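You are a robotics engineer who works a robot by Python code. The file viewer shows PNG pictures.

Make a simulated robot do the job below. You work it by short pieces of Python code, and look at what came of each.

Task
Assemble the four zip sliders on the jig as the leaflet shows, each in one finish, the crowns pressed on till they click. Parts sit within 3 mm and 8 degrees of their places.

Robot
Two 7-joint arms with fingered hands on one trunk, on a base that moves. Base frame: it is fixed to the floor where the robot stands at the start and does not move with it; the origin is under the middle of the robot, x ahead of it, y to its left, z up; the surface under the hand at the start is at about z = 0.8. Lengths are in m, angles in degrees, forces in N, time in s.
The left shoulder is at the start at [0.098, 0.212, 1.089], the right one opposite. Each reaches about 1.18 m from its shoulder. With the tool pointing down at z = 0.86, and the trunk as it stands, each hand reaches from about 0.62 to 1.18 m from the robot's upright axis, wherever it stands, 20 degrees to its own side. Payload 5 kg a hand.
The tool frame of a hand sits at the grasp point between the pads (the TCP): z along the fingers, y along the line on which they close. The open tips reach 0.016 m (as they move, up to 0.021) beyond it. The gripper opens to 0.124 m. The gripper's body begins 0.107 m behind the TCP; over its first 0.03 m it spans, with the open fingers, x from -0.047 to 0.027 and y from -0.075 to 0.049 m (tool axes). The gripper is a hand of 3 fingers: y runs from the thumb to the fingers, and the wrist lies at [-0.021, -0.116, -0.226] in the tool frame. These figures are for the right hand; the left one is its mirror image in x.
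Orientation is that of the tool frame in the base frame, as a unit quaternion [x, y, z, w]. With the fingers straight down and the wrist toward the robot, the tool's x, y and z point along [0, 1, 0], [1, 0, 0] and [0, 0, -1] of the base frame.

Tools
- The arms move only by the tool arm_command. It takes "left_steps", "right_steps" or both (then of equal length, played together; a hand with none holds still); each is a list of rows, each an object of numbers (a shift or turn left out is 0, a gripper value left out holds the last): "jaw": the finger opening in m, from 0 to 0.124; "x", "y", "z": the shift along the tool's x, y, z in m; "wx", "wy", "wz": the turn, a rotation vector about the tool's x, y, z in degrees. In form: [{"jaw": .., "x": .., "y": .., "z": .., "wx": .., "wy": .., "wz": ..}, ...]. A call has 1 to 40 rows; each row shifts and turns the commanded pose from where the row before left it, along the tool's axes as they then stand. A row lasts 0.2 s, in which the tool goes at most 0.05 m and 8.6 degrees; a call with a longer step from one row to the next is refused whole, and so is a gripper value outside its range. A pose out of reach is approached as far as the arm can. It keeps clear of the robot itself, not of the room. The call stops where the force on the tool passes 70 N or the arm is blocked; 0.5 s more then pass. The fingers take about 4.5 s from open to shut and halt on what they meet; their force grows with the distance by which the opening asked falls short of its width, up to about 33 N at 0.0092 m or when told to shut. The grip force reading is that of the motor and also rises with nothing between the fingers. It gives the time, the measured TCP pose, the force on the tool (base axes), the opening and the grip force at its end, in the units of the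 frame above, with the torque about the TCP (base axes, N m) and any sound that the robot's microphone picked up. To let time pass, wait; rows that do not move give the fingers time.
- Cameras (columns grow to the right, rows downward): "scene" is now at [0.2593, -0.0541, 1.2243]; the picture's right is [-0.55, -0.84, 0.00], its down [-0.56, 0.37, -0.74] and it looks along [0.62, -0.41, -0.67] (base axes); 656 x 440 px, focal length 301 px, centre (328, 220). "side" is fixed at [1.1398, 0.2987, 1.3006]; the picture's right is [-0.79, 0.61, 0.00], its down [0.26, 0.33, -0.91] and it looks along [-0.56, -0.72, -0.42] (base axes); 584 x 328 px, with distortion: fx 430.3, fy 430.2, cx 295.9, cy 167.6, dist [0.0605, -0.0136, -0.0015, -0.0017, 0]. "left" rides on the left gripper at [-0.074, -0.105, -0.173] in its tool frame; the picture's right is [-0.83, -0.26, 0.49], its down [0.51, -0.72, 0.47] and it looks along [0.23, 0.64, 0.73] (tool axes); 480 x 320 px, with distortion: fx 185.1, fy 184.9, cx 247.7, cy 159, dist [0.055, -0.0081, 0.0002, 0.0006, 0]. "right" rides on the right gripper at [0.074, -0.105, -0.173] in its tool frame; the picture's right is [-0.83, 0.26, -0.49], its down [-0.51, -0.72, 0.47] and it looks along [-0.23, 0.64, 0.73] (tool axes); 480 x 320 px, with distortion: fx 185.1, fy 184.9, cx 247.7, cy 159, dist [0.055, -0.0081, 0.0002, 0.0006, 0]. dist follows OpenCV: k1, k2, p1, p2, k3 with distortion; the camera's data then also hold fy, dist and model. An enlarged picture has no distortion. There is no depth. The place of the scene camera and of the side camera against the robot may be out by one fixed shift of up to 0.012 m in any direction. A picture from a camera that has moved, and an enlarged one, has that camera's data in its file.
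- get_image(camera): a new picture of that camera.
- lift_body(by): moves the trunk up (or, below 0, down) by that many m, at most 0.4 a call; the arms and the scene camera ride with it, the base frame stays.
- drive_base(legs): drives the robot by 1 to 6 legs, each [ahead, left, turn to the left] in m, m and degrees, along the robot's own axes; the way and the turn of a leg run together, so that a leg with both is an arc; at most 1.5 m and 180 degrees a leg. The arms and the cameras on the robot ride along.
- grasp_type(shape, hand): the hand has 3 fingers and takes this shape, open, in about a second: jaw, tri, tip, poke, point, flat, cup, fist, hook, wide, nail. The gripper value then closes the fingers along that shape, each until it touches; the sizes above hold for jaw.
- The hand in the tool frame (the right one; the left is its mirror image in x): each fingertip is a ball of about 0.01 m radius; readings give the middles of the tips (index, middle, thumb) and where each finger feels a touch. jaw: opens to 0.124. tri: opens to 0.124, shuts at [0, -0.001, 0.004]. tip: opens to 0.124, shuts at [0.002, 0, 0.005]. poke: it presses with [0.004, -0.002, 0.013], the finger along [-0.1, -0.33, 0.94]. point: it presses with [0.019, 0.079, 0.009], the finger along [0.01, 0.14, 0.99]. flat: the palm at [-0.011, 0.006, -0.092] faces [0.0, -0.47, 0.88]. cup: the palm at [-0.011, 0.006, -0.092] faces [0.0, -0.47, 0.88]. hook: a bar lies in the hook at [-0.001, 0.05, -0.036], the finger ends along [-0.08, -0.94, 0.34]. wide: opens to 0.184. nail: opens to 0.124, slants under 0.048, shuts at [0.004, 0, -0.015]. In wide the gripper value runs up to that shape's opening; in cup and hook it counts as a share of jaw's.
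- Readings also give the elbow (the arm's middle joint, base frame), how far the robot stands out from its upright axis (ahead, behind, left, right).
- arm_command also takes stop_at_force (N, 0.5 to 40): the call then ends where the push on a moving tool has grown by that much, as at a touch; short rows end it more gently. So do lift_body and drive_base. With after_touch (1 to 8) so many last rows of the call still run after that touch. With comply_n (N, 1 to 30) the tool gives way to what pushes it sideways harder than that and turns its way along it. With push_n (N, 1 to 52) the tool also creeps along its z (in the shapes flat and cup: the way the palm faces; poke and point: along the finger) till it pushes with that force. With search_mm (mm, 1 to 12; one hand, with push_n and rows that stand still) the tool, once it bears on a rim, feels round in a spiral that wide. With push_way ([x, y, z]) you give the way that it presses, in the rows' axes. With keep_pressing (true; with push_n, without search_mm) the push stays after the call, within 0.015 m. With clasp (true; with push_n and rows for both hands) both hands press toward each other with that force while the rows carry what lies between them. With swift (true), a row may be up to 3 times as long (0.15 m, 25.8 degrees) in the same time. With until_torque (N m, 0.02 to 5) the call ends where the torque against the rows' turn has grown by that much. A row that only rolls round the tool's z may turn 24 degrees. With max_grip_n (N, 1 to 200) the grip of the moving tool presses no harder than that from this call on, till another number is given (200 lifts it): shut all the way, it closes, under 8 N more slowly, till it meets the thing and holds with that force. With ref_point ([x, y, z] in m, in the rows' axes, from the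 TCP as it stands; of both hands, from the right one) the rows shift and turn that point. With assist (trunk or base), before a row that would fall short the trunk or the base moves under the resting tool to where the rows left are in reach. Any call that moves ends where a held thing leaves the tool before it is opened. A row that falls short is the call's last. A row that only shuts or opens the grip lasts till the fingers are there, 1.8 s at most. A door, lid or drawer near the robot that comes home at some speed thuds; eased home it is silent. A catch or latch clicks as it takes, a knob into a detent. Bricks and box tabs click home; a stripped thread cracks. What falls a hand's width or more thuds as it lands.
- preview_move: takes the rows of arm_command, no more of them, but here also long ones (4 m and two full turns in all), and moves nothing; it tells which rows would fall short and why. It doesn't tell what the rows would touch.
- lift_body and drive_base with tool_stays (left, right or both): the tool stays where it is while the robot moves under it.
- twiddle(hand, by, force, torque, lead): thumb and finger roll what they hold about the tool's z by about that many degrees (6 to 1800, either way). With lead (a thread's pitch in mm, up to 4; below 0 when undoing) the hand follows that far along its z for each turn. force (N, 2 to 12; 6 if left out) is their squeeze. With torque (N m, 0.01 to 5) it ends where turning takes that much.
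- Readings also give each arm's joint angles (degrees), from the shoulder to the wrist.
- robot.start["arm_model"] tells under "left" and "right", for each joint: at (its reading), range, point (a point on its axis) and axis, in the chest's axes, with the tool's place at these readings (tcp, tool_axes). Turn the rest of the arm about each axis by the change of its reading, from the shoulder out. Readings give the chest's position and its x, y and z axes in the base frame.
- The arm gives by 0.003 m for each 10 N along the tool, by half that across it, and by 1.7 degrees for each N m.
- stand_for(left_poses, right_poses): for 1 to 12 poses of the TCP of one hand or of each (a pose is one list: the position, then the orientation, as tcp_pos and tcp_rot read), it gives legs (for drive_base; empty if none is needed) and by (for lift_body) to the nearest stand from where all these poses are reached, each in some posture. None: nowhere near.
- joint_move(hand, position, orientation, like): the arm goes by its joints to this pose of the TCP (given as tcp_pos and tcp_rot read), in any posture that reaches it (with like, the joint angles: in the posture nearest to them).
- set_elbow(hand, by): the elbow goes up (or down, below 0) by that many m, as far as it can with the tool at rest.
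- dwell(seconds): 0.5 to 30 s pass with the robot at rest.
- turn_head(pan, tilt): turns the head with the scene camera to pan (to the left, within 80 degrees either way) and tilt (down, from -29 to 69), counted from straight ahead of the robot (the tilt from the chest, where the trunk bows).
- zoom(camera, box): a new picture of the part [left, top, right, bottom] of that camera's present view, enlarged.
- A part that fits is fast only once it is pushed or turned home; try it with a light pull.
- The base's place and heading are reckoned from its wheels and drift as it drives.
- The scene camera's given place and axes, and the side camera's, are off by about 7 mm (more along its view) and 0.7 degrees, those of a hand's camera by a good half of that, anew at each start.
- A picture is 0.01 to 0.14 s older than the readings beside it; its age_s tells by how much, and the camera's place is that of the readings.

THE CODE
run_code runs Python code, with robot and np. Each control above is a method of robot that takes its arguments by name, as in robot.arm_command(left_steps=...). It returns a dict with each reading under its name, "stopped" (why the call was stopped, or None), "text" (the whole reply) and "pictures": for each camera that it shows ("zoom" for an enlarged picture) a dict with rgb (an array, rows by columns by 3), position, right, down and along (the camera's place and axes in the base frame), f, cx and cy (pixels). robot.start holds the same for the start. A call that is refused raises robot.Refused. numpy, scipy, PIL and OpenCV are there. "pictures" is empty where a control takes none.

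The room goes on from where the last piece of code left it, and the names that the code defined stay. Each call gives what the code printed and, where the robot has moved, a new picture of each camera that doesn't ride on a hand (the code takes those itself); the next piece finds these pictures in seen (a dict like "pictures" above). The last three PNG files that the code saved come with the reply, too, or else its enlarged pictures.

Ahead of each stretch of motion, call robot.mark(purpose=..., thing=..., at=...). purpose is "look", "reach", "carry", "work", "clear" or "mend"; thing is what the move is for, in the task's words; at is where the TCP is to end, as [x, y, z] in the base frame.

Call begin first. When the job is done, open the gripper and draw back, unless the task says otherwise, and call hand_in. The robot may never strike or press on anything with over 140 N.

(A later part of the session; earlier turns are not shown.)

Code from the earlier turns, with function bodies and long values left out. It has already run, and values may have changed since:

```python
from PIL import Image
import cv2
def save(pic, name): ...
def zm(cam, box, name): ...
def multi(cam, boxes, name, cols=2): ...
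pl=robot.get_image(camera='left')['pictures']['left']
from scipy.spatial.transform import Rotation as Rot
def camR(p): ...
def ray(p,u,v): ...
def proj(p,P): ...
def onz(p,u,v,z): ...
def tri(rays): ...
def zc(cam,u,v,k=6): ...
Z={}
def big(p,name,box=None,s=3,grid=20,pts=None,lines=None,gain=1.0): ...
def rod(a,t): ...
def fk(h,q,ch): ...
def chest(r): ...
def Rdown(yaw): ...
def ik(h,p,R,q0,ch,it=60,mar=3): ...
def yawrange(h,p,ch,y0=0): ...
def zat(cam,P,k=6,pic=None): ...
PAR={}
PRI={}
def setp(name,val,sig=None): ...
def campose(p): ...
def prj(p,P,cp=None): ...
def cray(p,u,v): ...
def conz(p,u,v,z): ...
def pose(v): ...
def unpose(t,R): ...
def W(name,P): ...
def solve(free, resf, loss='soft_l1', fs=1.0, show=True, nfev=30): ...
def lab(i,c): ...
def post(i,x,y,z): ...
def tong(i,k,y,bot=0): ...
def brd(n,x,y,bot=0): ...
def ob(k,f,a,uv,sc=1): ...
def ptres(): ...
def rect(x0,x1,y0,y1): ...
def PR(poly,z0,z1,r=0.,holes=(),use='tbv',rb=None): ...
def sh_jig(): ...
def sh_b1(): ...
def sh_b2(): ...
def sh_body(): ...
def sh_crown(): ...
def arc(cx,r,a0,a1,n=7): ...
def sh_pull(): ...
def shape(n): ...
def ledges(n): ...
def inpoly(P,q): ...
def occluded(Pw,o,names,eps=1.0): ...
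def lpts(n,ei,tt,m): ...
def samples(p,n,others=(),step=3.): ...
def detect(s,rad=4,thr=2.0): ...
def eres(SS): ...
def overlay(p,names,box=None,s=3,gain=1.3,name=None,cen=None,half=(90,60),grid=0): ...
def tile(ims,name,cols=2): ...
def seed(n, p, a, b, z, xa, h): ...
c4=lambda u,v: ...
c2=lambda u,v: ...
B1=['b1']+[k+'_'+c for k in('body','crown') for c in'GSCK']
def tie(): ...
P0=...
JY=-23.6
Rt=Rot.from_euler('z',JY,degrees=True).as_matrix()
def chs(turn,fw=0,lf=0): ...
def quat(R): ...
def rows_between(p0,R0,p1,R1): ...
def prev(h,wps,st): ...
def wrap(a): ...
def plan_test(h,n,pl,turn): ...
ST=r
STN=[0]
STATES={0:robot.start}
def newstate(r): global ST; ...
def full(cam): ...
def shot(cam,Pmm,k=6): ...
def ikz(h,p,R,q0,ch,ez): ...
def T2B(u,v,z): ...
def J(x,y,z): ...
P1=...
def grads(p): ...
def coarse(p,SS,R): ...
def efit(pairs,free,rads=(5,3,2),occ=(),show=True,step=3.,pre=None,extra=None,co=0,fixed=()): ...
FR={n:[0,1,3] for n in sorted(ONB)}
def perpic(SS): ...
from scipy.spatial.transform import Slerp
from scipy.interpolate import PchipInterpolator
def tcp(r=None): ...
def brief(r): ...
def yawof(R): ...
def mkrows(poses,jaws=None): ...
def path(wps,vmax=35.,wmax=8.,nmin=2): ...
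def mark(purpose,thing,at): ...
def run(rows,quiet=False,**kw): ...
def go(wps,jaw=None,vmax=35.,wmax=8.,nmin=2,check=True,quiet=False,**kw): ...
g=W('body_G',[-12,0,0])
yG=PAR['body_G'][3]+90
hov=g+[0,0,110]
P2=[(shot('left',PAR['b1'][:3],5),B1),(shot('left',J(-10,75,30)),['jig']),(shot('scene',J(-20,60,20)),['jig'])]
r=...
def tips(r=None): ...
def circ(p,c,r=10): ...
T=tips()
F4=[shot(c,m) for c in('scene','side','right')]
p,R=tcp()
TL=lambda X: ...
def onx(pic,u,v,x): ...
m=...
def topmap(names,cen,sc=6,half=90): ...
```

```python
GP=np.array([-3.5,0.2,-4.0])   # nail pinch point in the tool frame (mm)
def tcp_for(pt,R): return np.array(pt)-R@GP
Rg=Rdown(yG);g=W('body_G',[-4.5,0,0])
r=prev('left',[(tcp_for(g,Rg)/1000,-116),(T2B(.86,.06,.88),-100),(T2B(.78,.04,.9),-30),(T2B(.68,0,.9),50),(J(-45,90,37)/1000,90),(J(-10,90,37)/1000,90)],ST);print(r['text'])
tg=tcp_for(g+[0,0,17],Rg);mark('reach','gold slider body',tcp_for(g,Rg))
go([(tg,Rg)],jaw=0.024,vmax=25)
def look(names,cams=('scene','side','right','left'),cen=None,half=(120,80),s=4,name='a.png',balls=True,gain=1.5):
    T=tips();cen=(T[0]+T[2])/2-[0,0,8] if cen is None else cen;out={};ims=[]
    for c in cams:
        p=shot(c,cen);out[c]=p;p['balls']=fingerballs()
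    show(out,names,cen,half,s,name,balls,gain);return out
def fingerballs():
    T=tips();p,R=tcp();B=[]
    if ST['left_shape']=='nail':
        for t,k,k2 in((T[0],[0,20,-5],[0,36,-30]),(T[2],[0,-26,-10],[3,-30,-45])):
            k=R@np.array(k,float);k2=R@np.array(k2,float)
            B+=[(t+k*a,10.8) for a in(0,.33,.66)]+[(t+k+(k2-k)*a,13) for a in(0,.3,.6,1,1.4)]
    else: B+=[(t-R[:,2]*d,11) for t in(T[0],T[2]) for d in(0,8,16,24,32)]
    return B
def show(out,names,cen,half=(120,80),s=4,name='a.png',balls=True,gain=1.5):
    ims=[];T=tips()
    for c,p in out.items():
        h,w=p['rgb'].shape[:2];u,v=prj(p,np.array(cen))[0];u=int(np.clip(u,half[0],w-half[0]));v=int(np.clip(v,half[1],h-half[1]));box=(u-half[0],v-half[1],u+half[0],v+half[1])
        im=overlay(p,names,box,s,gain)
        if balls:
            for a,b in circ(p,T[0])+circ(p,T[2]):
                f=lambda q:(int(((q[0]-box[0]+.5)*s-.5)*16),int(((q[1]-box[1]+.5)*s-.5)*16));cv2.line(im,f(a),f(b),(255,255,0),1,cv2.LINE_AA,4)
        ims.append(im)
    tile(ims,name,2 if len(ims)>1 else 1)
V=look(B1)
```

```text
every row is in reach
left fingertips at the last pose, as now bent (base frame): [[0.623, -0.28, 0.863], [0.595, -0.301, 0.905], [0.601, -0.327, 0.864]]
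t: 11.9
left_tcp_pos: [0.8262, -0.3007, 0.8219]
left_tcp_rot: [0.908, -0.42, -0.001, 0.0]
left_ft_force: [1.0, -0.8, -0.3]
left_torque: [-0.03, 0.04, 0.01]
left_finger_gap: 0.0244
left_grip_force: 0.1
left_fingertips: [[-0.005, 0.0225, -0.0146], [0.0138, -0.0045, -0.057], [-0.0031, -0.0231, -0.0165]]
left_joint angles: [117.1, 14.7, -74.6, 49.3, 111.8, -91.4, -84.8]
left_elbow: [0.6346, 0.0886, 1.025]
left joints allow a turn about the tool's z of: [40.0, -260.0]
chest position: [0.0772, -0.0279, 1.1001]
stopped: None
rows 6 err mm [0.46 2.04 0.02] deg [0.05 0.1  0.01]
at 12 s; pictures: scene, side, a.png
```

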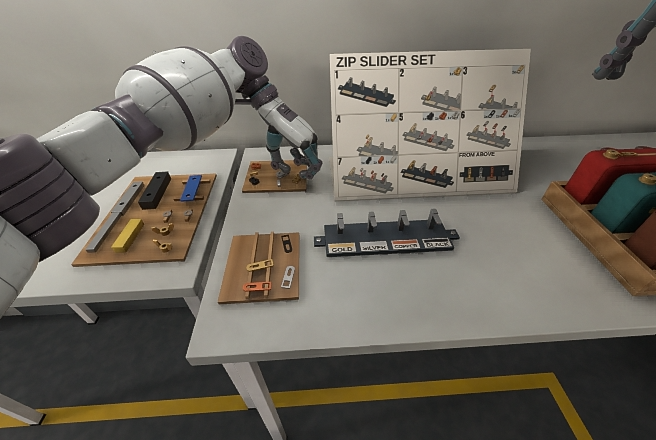

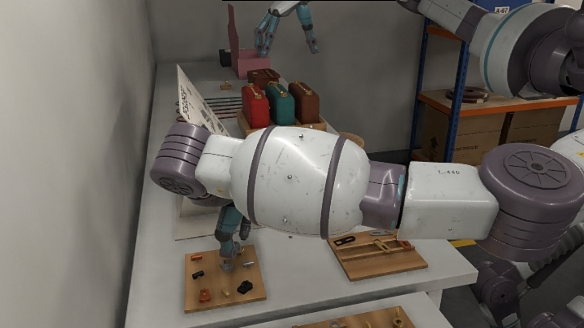

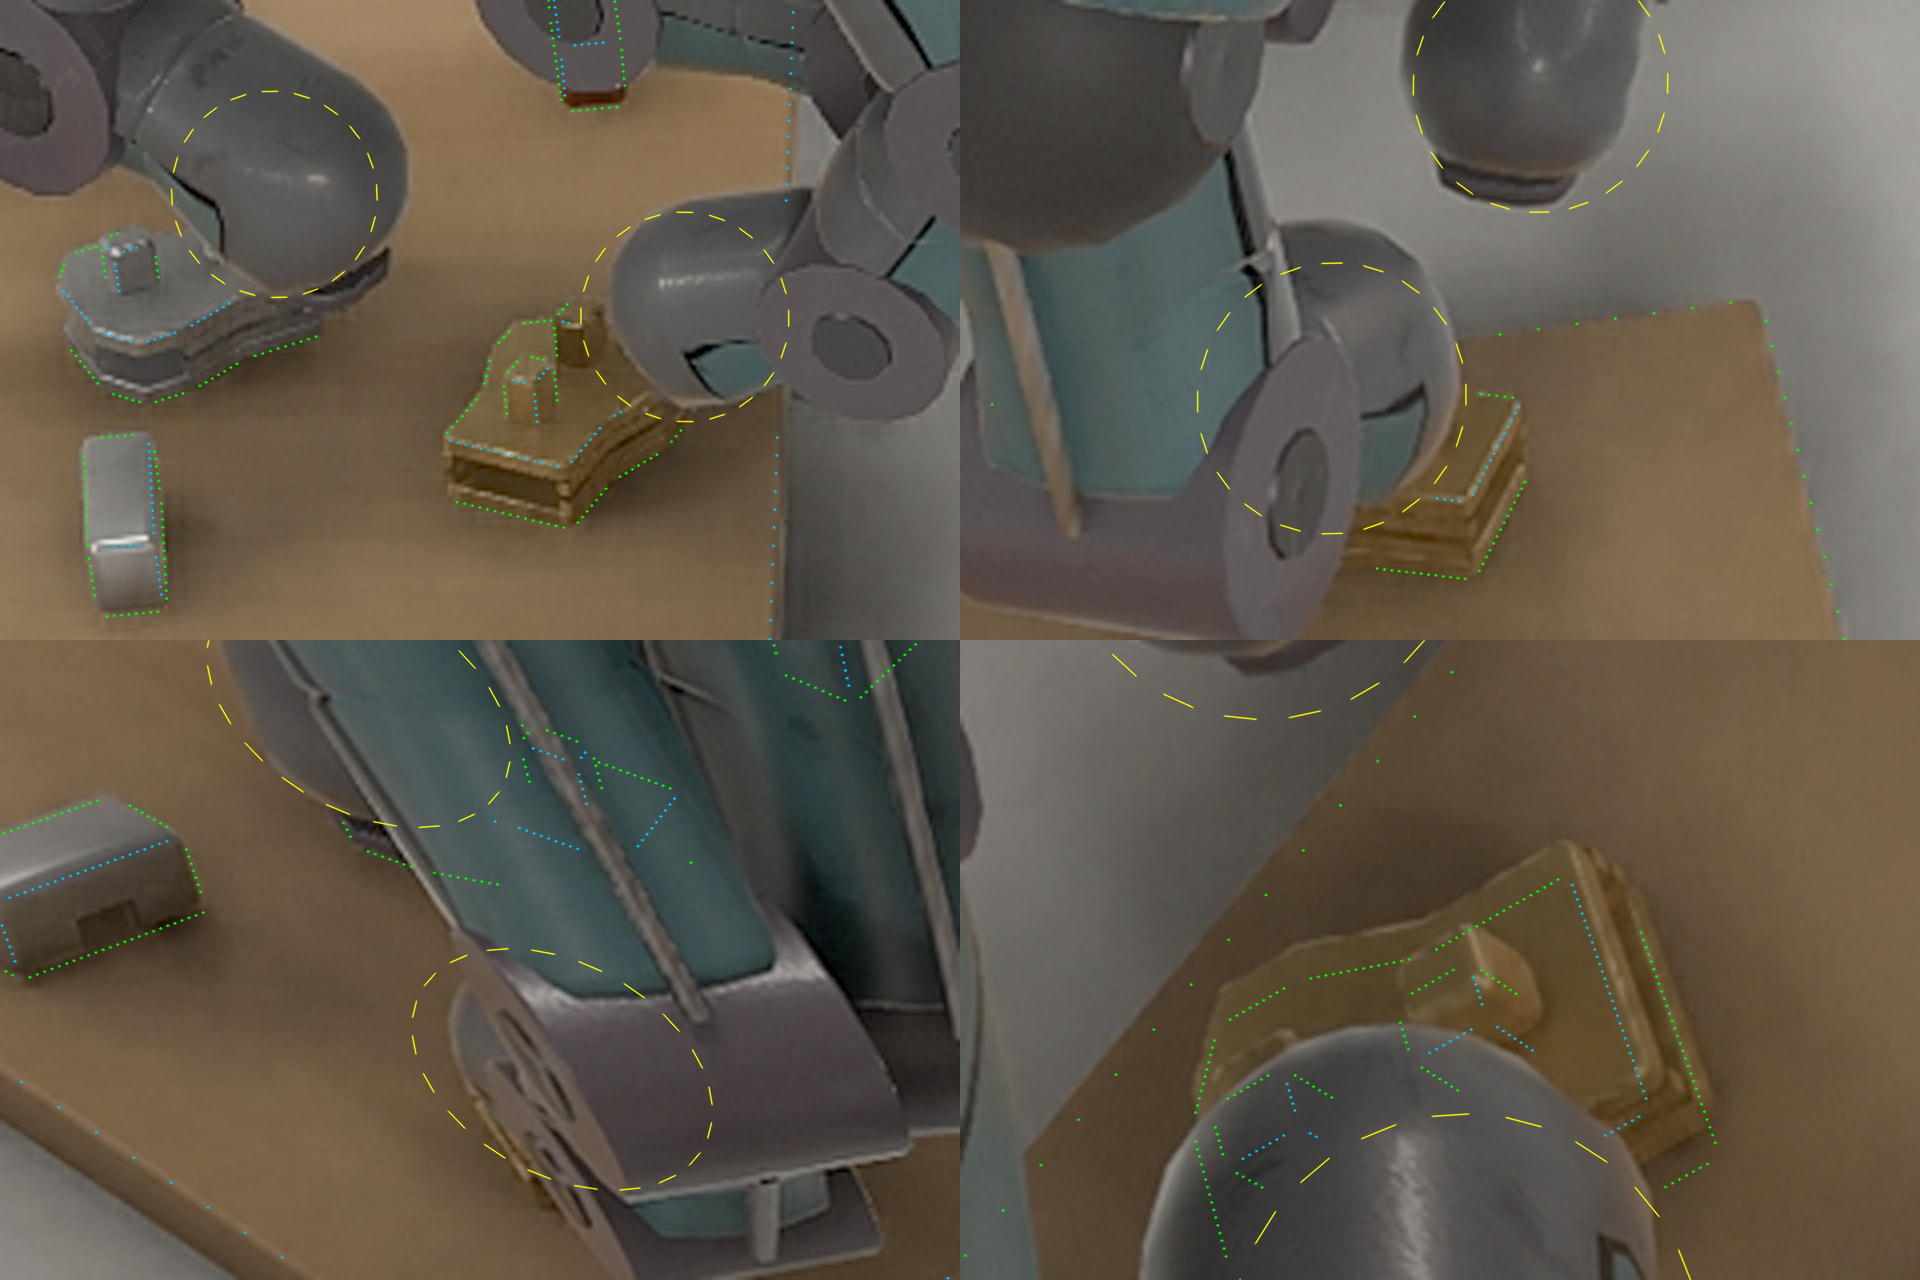

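```python
r=robot.get_image(camera='left');print(r['text'],r.keys())
p0,R0=tcp(robot.start);Rc0=camR(pl);CT=R0.T@(np.array(pl['position'])*1000-p0);CR=R0.T@Rc0;print(CT,CR)
def tcp_cam(pic=None):
    pic=pic or full('left');R=camR(pic)@CR.T;return np.array(pic['position'])*1000-R@CT,R
print(tcp_cam()[0],tcp()[0],tg,tcp_cam(r['pictures']['left'])[0])
print(tcp_cam(P1[6][0])[0],tcp(STATES[1])[0],tcp_cam(P2[0][0])[0],tcp(STATES[3])[0])
print([ (p['st'],p['position'],p['along']) for p in (P1[0][0],P2[2][0],F4[0],V['scene'])])
big(full('left'),'a.png',s=2,grid=0,gain=1.3);
```

```text
taken dict_keys(['stopped', 'text', 'taken', 'pictures'])
[ -76.3 -106.8 -173.9] [[-0.8306  0.5061  0.2323]
 [-0.2608 -0.7221  0.6407]
 [ 0.492   0.4716  0.7318]]
[ 824.6304 -305.0537  822.4193] [ 826.2 -300.7  821.9] [ 825.7399 -302.7383  821.8843] [ 824.6304 -305.0537  822.4193]
[ 782.739  -259.1653 1038.4466] [ 781.2 -258.5 1038.2] [ 782.6254 -259.1137 1038.5676] [ 781.1 -258.5 1038.3]
[(1, array([ 0.255 , -0.104 ,  1.2249]), array([ 0.6679, -0.327 , -0.6685])), (3, array([ 0.2554, -0.1041,  1.2239]), array([ 0.6679, -0.3269, -0.6686])), (4, array([ 0.255 , -0.1039,  1.2251]), array([ 0.668 , -0.327 , -0.6685])), (5, array([ 0.255, -0.104,  1.225]), array([ 0.668 , -0.327 , -0.6685]))]
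at 12 s; pictures: a.png
```

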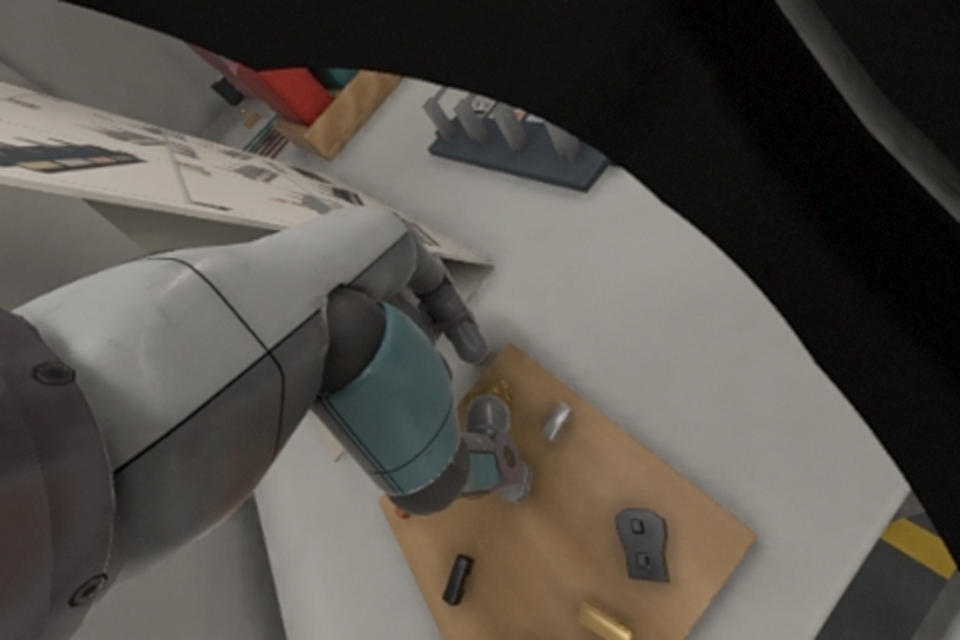

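```python
HANDPOLY=[(-20,150),(90,122),(175,98),(207,106),(226,140),(222,170),(232,205),(236,252),(210,262),(160,210),(132,248),(95,330),(-20,330)]
def handmask(p):
    f=pl;K=np.array([[f['f'],0,f['cx']],[0,f['fy'],f['cy']],[0,0,1]]);x=cv2.undistortPoints(np.array([HANDPOLY],float),K,np.array(f['dist'])).reshape(-1,2)
    p['mask']=[x*p['f']+[p['cx'],p['cy']]];p['balls']=fingerballs();return p
k='e_left_%d'%STN[0];setp(k,[0]*6,[1,1,1,.15,.15,.15])
P5=[(handmask(shot('left',PAR['crown_S'][:3],3.5)),B1),(handmask(shot('left',PAR['body_K'][:3],3.5)),B1),(handmask(shot('left',PAR['crown_K'][:3],5)),B1),(handmask(V['left']),B1),(shot('left',J(0,-30,20),5),['jig'])]
for kk in('e_left_0','e_right_0','e_left_1','e_right_1'):PRI[kk]=(np.zeros(6),np.array([1,1,1,.15,.15,.15]))
setp('e_left_3',[0]*6,[1,1,1,.15,.15,.15])
SS=efit(P5,{k:None},(6,4,3,2),co=30);perpic(SS)
FR[k]=None;FR['e_left_3']=None
SS=efit(P0+P1+P2[:2]+P5,FR,(3,2),pre=tie,step=5);perpic(SS)
tile([overlay(p,n,s=1.3) for p,n in P5],'a.png',3)
```

```text
shift left [ 0. -7.]; shift left [ -2. -11.]; shift left [  3. -11.]; shift left [ -1. -10.]; shift left [-1. -5.]; n 1567 median|r| 0.24
  e_left_5 [ 1.27  0.91 -0.01 -0.07 -0.21 -0.01] +- [0.06 0.11 0.1  0.03 0.02 0.01]
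[('left', 5, 273, 0.29), ('left', 5, 328, 0.45), ('left', 5, 140, 0.66), ('left', 5, 237, 0.51), ('left', 5, 589, 0.24)]
n 14848 median|r| 0.15
  body_C [ 924.02 -245.87  809.55 -116.42    0.      0.  ] +- [0.88 0.87 0.34]
  body_G [ 819.34 -296.66  809.55  130.5     0.      0.  ] +- [0.71 0.71 0.33]
  body_K [ 879.3  -207.82  809.55   19.02    0.      0.  ] +- [0.82 0.83 0.25]
  body_S [ 864.86 -291.88  809.55  -87.29    0.      0.  ] +- [0.77 0.76 0.34]
  crown_C [ 893.81 -336.49  809.55  -18.5     0.      0.  ] +- [0.83 0.82 0.48]
  crown_G [ 899.59 -220.4   809.55  -93.01    0.      0.  ] +- [0.85 0.85 0.39]
  crown_K [ 914.05 -289.72  809.55   -2.17    0.      0.  ] +- [0.85 0.84 0.34]
  crown_S [ 830.39 -260.67  809.55  -18.64    0.      0.  ] +- [0.73 0.73 0.36]
  pull_C [ 558.53 -147.69  817.33   66.66    0.      0.  ] +- [1.01 1.05 0.22]
  pull_G [ 603.57 -166.58  817.33   79.34    0.      0.  ] +- [0.91 0.94 0.22]
  pull_K [ 664.25 -211.36  809.39  168.58    0.      0.  ] +- [0.77 0.79 0.21]
  pull_S [ 549.42 -168.09  809.39  -33.92    0.      0.  ] +- [1.01 1.04 0.23]
  bodys [ 6.99  8.92 16.05  9.5  20.89  9.48 23.87  5.    7.66  1.8   6.5  17.45  4.78  3.77  5.94] +- [0.03 0.2  0.3  0.09 0.13 0.09 0.09 0.13 0.05 0.2  0.05 0.07 0.06 0.06 0.06]
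  crowns [19.74  6.89  8.37] +- [0.08 0.04 0.05]
  pulls [45.91 14.93  2.91  2.71 14.26 10.23 23.12 40.35  5.87] +- [0.16 0.06 0.04 0.06 0.08 0.07 0.12 0.15 0.06]
  rail [ 16.94 -12.97   5.78   7.93 145.39] +- [0.07 0.06 0.06 0.04 0.5 ]
  jigs [ 59.85   9.76  13.82  42.25  40.14   3.13  24.8    9.38   2.25 -46.99 -24.99  49.94] +- [0.19 0.04 0.05 0.14 0.13 0.05 0.09 0.04 0.07 0.15 0.08 0.16]
  cam_scene [-2.58 -1.35 -2.   -0.32  0.37  1.08] +- [1.8  1.86 2.13 0.02 0.13 0.12]
  cam_side [-15.8    2.55   4.43  -0.18   0.36   0.55] +- [2.27 2.01 2.5  0.02 0.16 0.08]
  cam_left [-1.53  1.79 -4.61  0.47  0.51  0.58] +- [1.22 1.14 1.67 0.12 0.11 0.15]
  cam_right [ 0.69  3.36  1.65  0.15  0.36 -0.11] +- [1.72 1.63 2.15 0.14 0.13 0.16]
  base0 [ 1.99  0.3   0.08  0.13  0.01 -0.11] +- [1.75 1.99 0.67 0.07 0.06 0.1 ]
  e_scene_0 [-2.1   3.26  0.09 -0.14 -0.02 -0.09] +- [1.27 1.31 0.59 0.07 0.06 0.1 ]
  e_left_0 [ 0.63 -0.29  0.42  0.02 -0.03 -0.09] +- [0.85 0.85 0.78 0.1  0.1  0.11]
  e_right_0 [-0.31 -0.06 -0.43  0.03  0.01  0.  ] +- [0.86 0.84 0.8  0.11 0.11 0.12]
  e_left_1 [-0.25  0.52 -0.2  -0.04  0.01  0.03] +- [0.67 0.7  0.58 0.09 0.08 0.08]
  e_right_1 [-0.03 -0.25  0.18  0.02  0.07  0.04] +- [0.85 0.85 0.79 0.11 0.11 0.11]
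  jig [ 581.22 -390.67  811.85  -23.5     0.      0.  ] +- [0.94 0.92 2.36 0.18]
  b1 [ 876.78 -270.54  809.55  -25.21    0.      0.  ] +- [0.78 0.78 2.36 0.18]
  b2 [ 618.39 -151.19  809.39  -23.35    0.      0.  ] +- [0.9  0.94 2.36 0.18]
  b1s [129.71 149.27   6.89] +- [0.42 0.48]
  b2s [149.58 129.68   7.55] +- [0.48 0.42]
  e_left_5 [ 0.12  0.13  0.19 -0.03 -0.15 -0.  ] +- [0.97 0.96 0.73 0.09 0.09 0.08]
  e_left_3 [-0.2   0.37 -0.1  -0.03  0.02  0.04] +- [0.67 0.7  0.58 0.09 0.08 0.08]
[('scene', 0, 527, 0.28), ('side', 0, 601, 0.27), ('side', 0, 429, 0.34), ('left', 0, 385, 0.38), ('left', 0, 359, 0.43), ('right', 0, 562, 0.2), ('scene', 0, 887, 0.2), ('side', 0, 644, 0.17), ('right', 0, 345, 0.18), ('scene', 0, 559, 0.12), ('scene', 0, 574, 0.12), ('side', 0, 417, 0.27), ('right', 0, 365, 0.11), ('right', 0, 393, 0.13), ('right', 0, 387, 0.18), ('scene', 1, 531, 0.26), ('scene', 1, 971, 0.28), ('scene', 1, 572, 0.16), ('scene', 1, 586, 0.15), ('side', 1, 550, 0.21), ('side', 1, 814, 0.19), ('left', 1, 483, 0.24), ('left', 1, 284, 0.29), ('right', 1, 384, 0.08), ('right', 1, 472, 0.24), ('left', 3, 486, 0.26), ('left', 3, 267, 0.3), ('left', 5, 187, 0.24), ('left', 5, 212, 0.35), ('left', 5, 94, 0.44), ('left', 5, 168, 0.5), ('left', 5, 353, 0.25)]
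at 12 s; pictures: a.png
```

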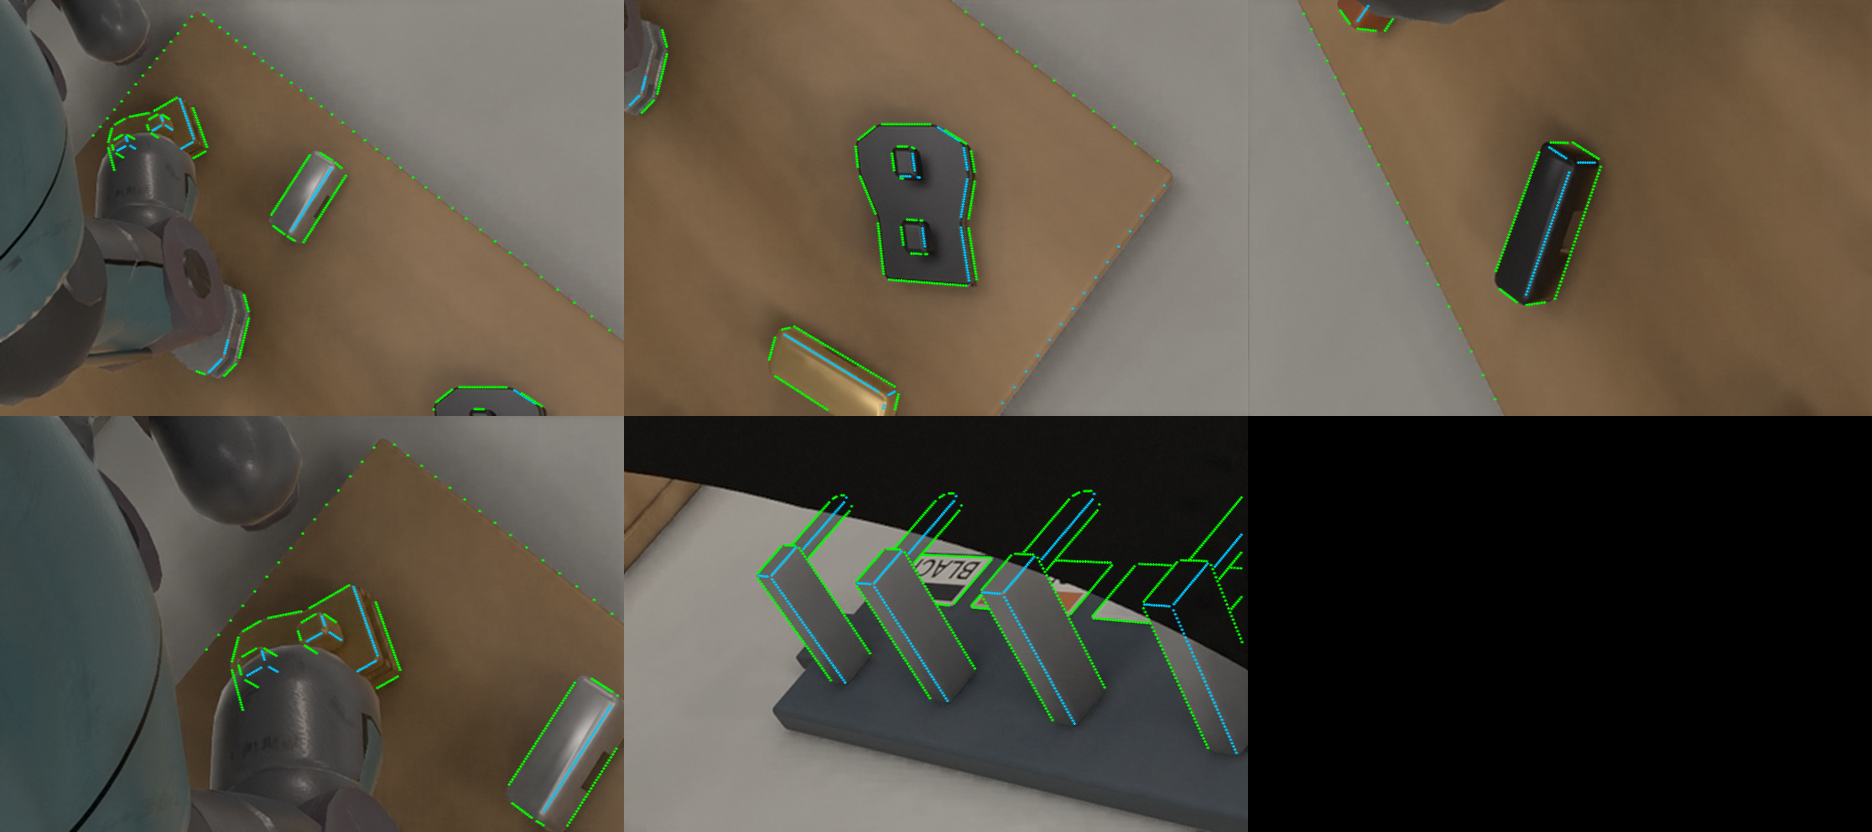

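```python
CT=np.array([-74.,-105,-173])
def tcp_read(r=None):
    r=r or ST;return np.array(r['left_tcp_pos'])*1000,Rot.from_quat(r['left_tcp_rot']).as_matrix()
def tcp(r=None): return tcp_cam()
def tips(r=None):
    p,R=tcp();T=np.array(ST['left_fingertips'])*1000
    if ST['left_shape']=='nail' and ST['left_finger_gap']<.045:
        g=ST['left_finger_gap']*500+10;T[0]=[-3.6,g,-15.5];T[2]=[-3.6,-g,-15.5]
    return p+T@R.T
print(tcp())
T=tips();m=(T[0]+T[2])/2
show(V,['body_G'],m-[0,0,8],half=(160,107),s=3)
def inobj(n,X): t,R=pose(PAR[n]);return (np.array(X)-t)@R
print(inobj('body_G',T))
```

```text
(array([ 824.5143, -302.1373,  823.3255]), array([[ 0.6477, -0.7619, -0.0024],
       [-0.7619, -0.6477,  0.002 ],
       [-0.0031,  0.0005, -1.    ]]))
[[ -3.9229  21.8044  29.2946]
 [-21.5117  -4.878   70.7263]
 [ -4.0223 -22.5955  29.2714]]
at 12 s; pictures: a.png
```

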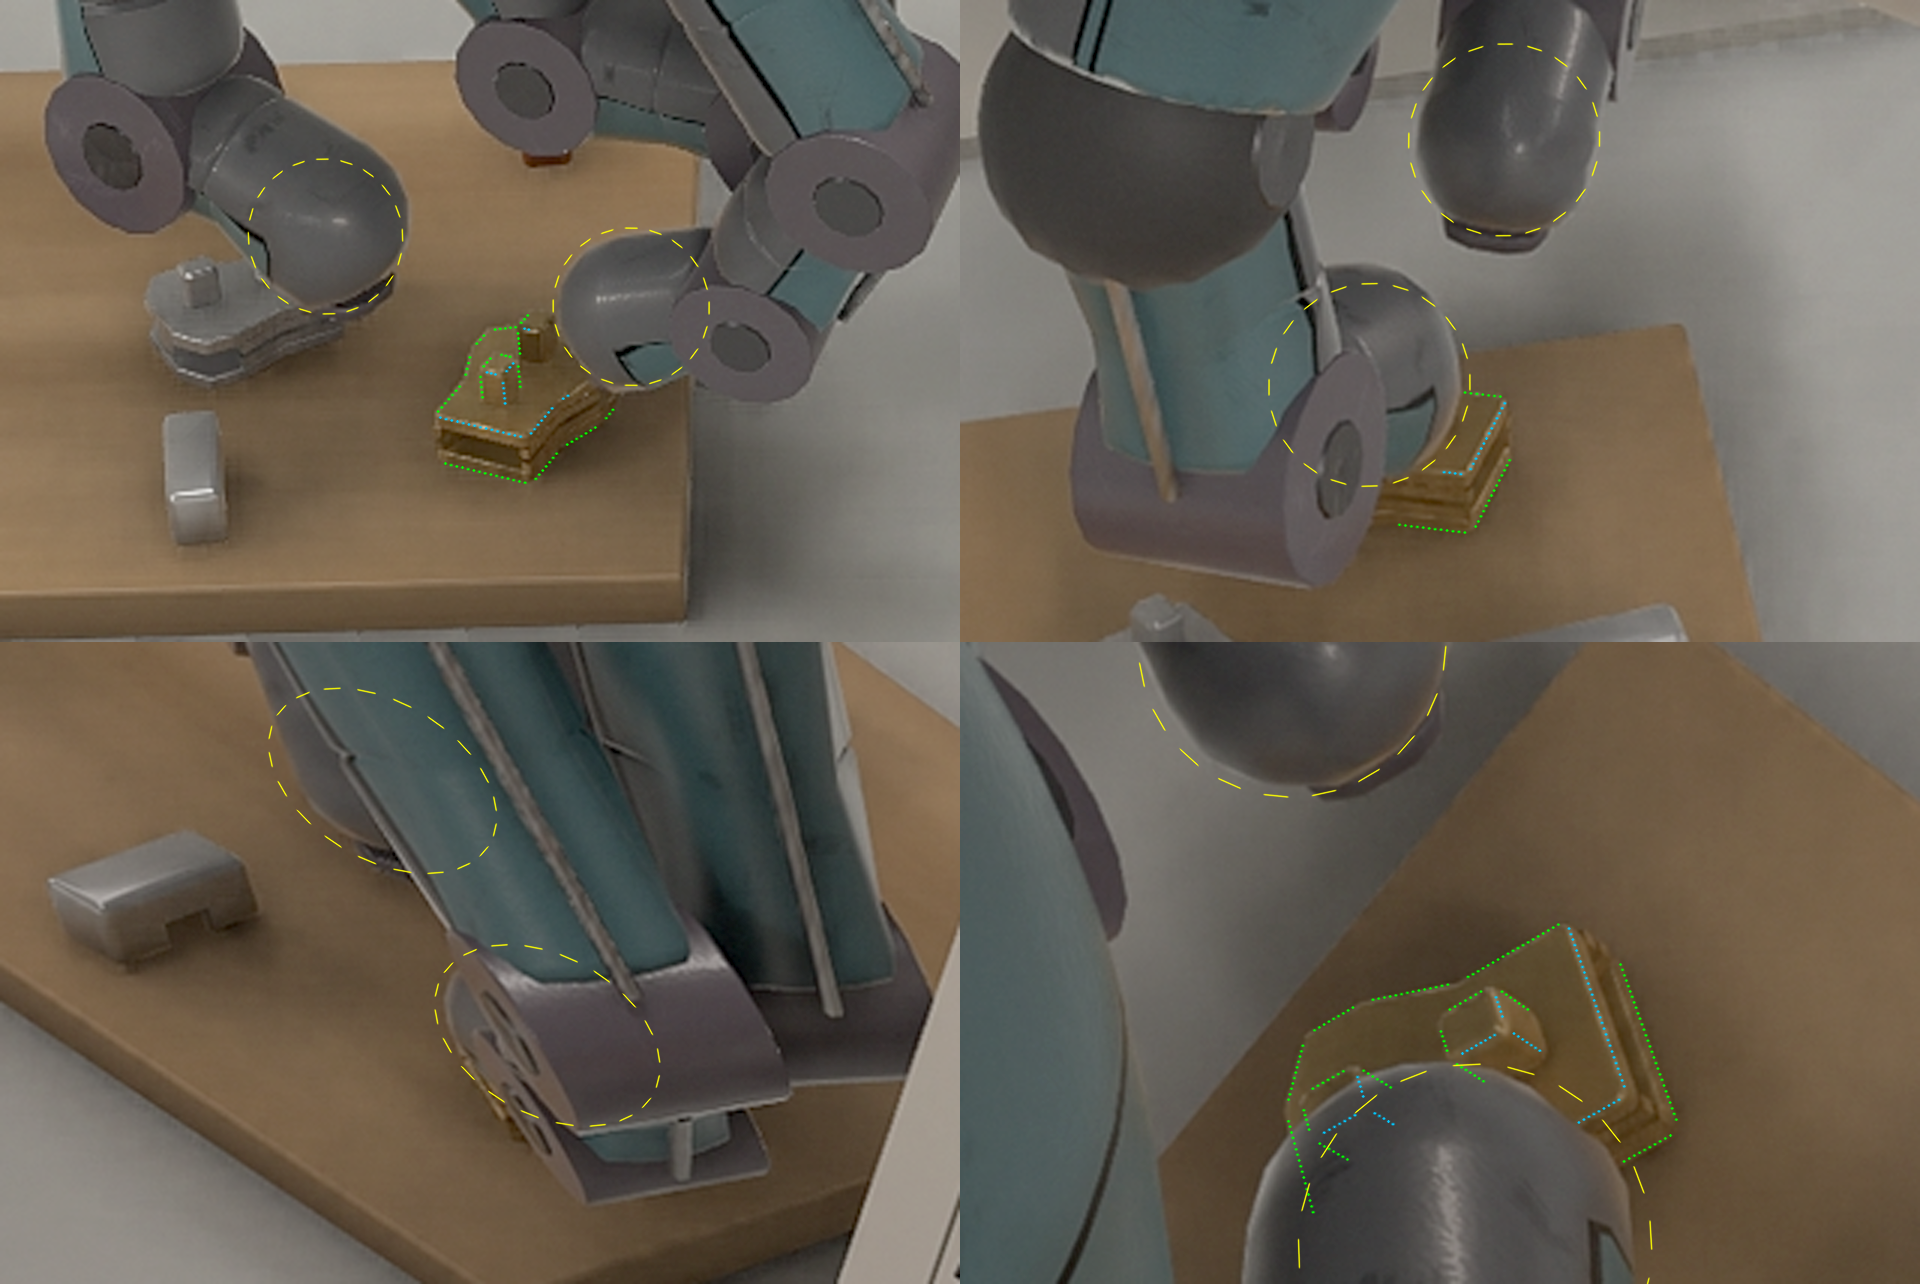

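```python
GP=np.array([-3.1,0.4,-4.5])
def shift(ds,jaw=None,**kw):
    R=tcp()[1];rows=[]
    for d in ds:
        d=R.T@np.array(d,float)/1000;row=dict(x=float(d[0]),y=float(d[1]),z=float(d[2]))
        if jaw is not None:row['jaw']=jaw
        rows.append(row)
    return run(rows,**kw)
dn=lambda L:[[0,0,-a] for a in L]
r=shift(dn([4,4,4,2.5,1.5]+[1]*6),stop_at_force=2.5);print(tcp()[0],tcp()[0][2]-PAR['b1'][2])
V=look(['body_G','body_S','crown_S'],half=(160,107),s=3)
```

```text
t: 13.5
left_tcp_pos: [0.8246, -0.3014, 0.8092]
left_tcp_rot: [0.908, -0.42, -0.001, -0.001]
left_ft_force: [-0.2, -0.3, 1.7]
left_torque: [0.03, 0.01, 0.0]
left_finger_gap: 0.0244
left_grip_force: 0.0
left_fingertips: [[-0.005, 0.0225, -0.0146], [0.0138, -0.0045, -0.057], [-0.0031, -0.0231, -0.0165]]
left_touch: [-, -, [0.002, -0.0484, -0.0115]]
left_joint angles: [116.2, 14.6, -74.4, 49.2, 111.1, -90.9, -85.2]
left_elbow: [0.6326, 0.0891, 1.0183]
left joints allow a turn about the tool's z of: [40.0, -260.0]
chest position: [0.0772, -0.0279, 1.1001]
stopped in row 6 (left hand): the force on the tool changed by as much as was asked; the commanded pose now lies on the row's line, as far along as the tool got
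stopped: stopped in row 6 (left hand): the force on the tool changed by as much as was asked; the commanded pose now lies on the row's line, as far along as the tool got
[ 822.74   -303.6536  810.4294] 0.8758404127737549
at 14 s; pictures: scene, side, a.png
```

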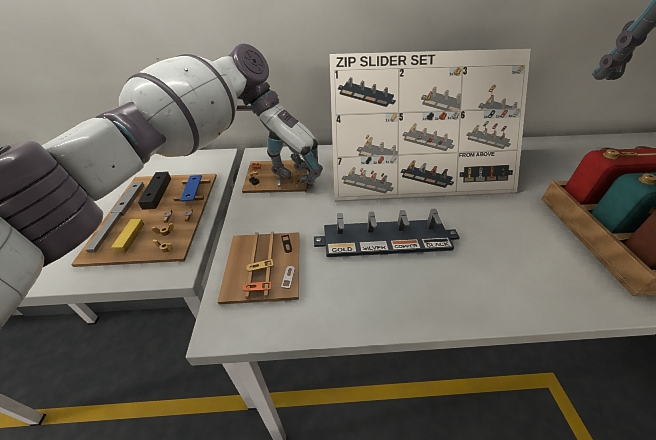

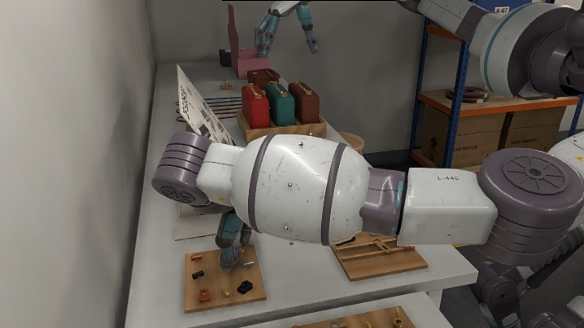

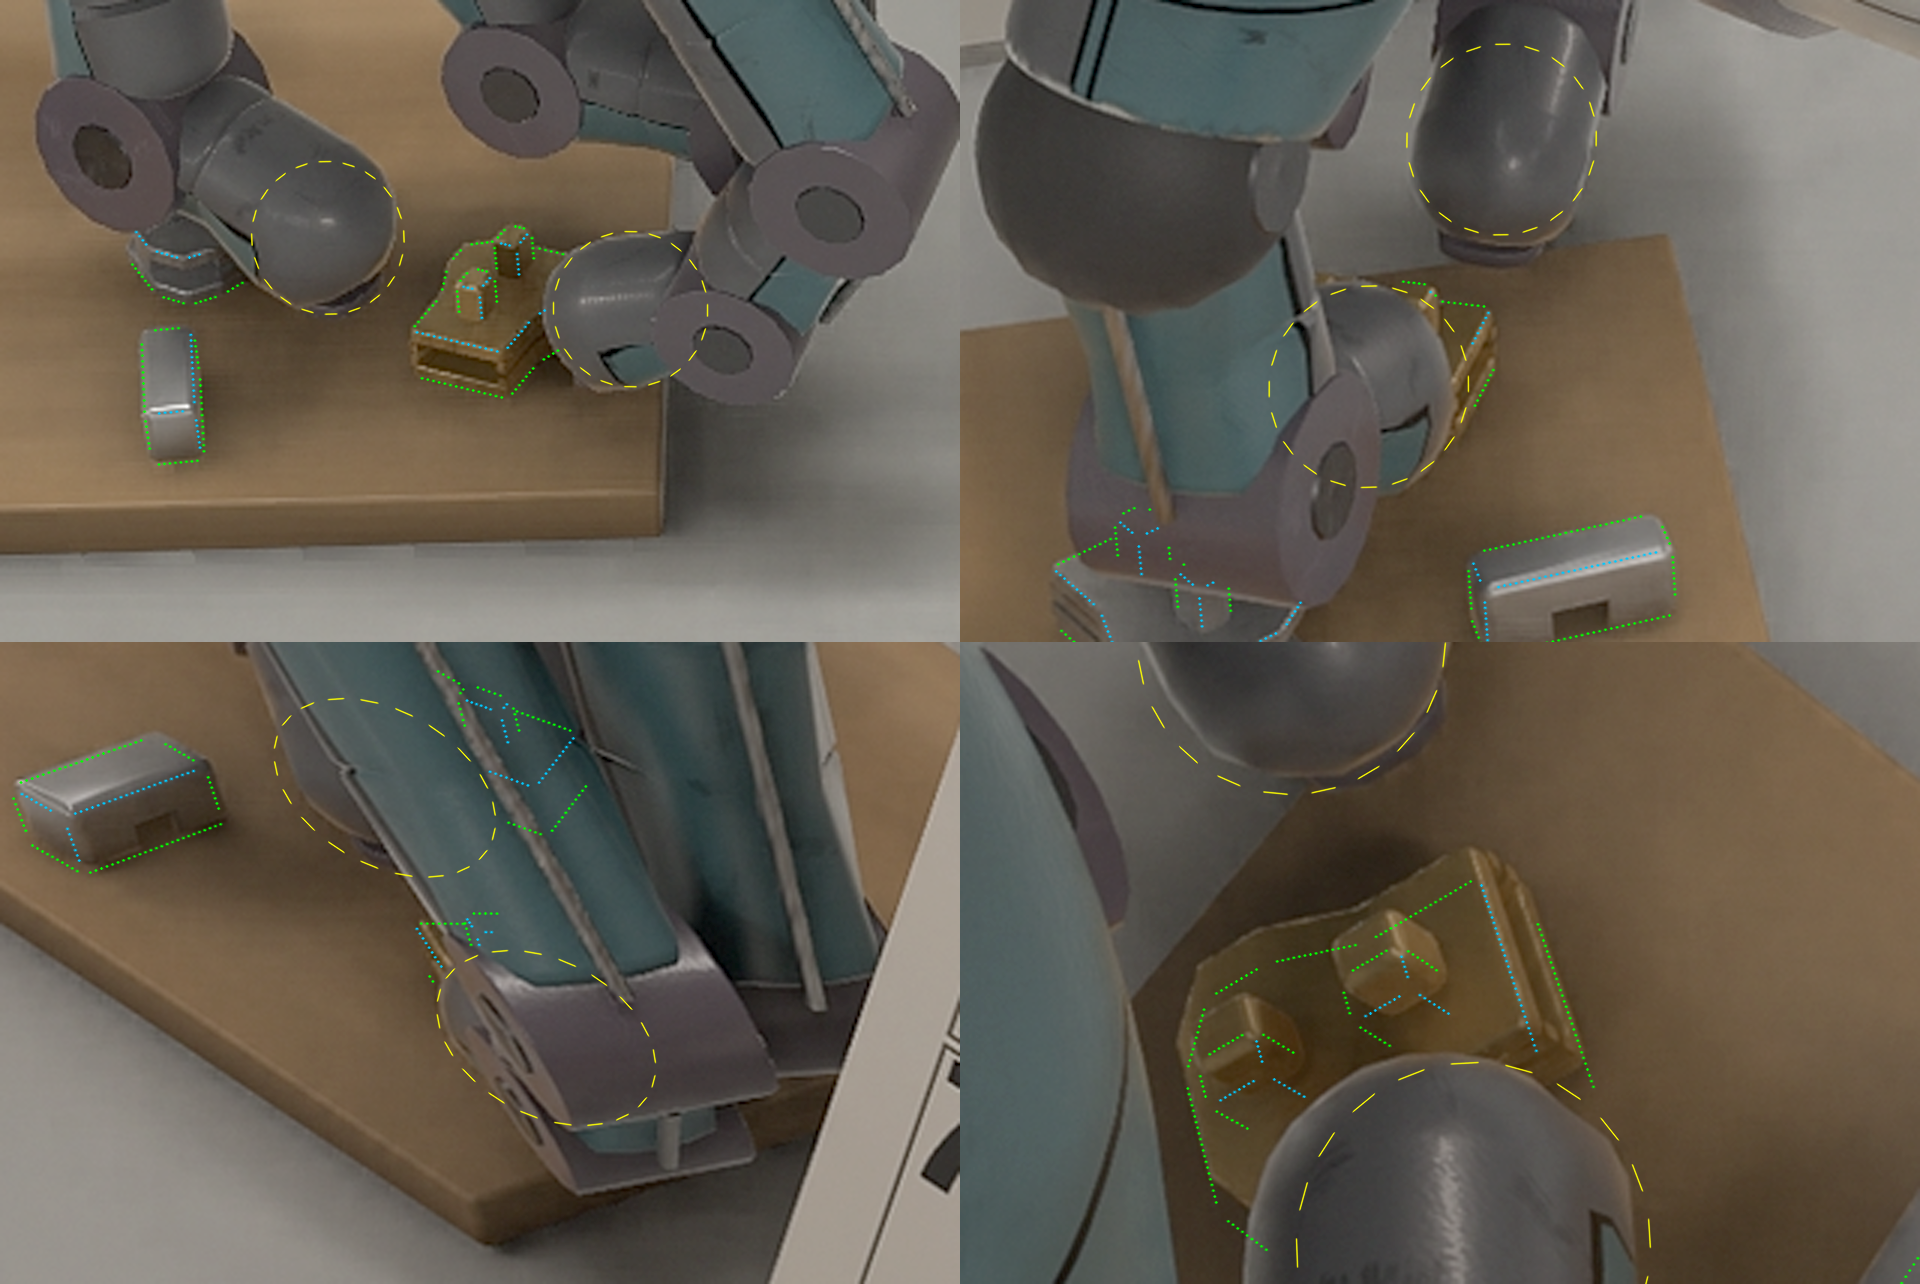

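```python
V6=V
def vistcp(p=None):
    p=p or full('left');R=camR(p);o=np.array(p['position'])*1000;k='e_left_%d'%p['st']
    if k in PAR: e=PAR[k];o=o+e[:3];R=Rot.from_rotvec(np.radians(e[3:])).as_matrix()@R
    R=R@CR.T;return o-R@CT,R
def tcp(r=None): return vistcp()
LOC={}
def locate(spots,co=30,show=True):
    k='e_left_%d'%STN[0];setp(k,[0]*6,[1,1,1,.15,.15,.15])
    PP=[(handmask(shot('left',c,z)),list(n)) for c,z,n in spots]
    SS=efit(PP,{k:None},(6,4,3,2),co=co,show=False);LOC[STN[0]]=PP
    if show:perpic(SS);print(k,np.round(PAR[k],2),'tcp',np.round(tcp()[0],2),'yaw',round(yawof(tcp()[1]),2))
    return PP
locate([(PAR['crown_S'][:3],3.5,B1),(PAR['body_K'][:3],3.5,B1),(PAR['crown_K'][:3],5,B1),(J(0,-30,20),5,['jig'])])
print(vistcp(P5[0][0])[0])
T=tips()
ims=[]
for c,t in(('scene',2),('scene',0),('side',0),('left',0),('right',2),('side',2)):
    p=V6[c];u,v=prj(p,T[t]-[0,0,6])[0];ims.append(big(p,None,(u-52,v-40,u+52,v+50),6,10,lines=circ(p,T[t]),gain=2))
tile(ims,'a.png',3)
big(Z['sd_b2'],'b.png',(0,60,160,260),5,0,gain=1.8)
pp=zc('scene',606,66);big(pp,'c.png',s=2,grid=0,gain=2);
```

```text
[('left', 6, 265, 0.39), ('left', 6, 322, 0.34), ('left', 6, 135, 0.36), ('left', 6, 851, 0.29)]
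e_left_6 [ 1.75  1.35  0.17  0.07 -0.14 -0.  ] tcp [ 824.89 -302.08  810.36] yaw -116.02
[ 825.0894 -302.0921  823.4972]
at 14 s; pictures: a.png, b.png, c.png
```

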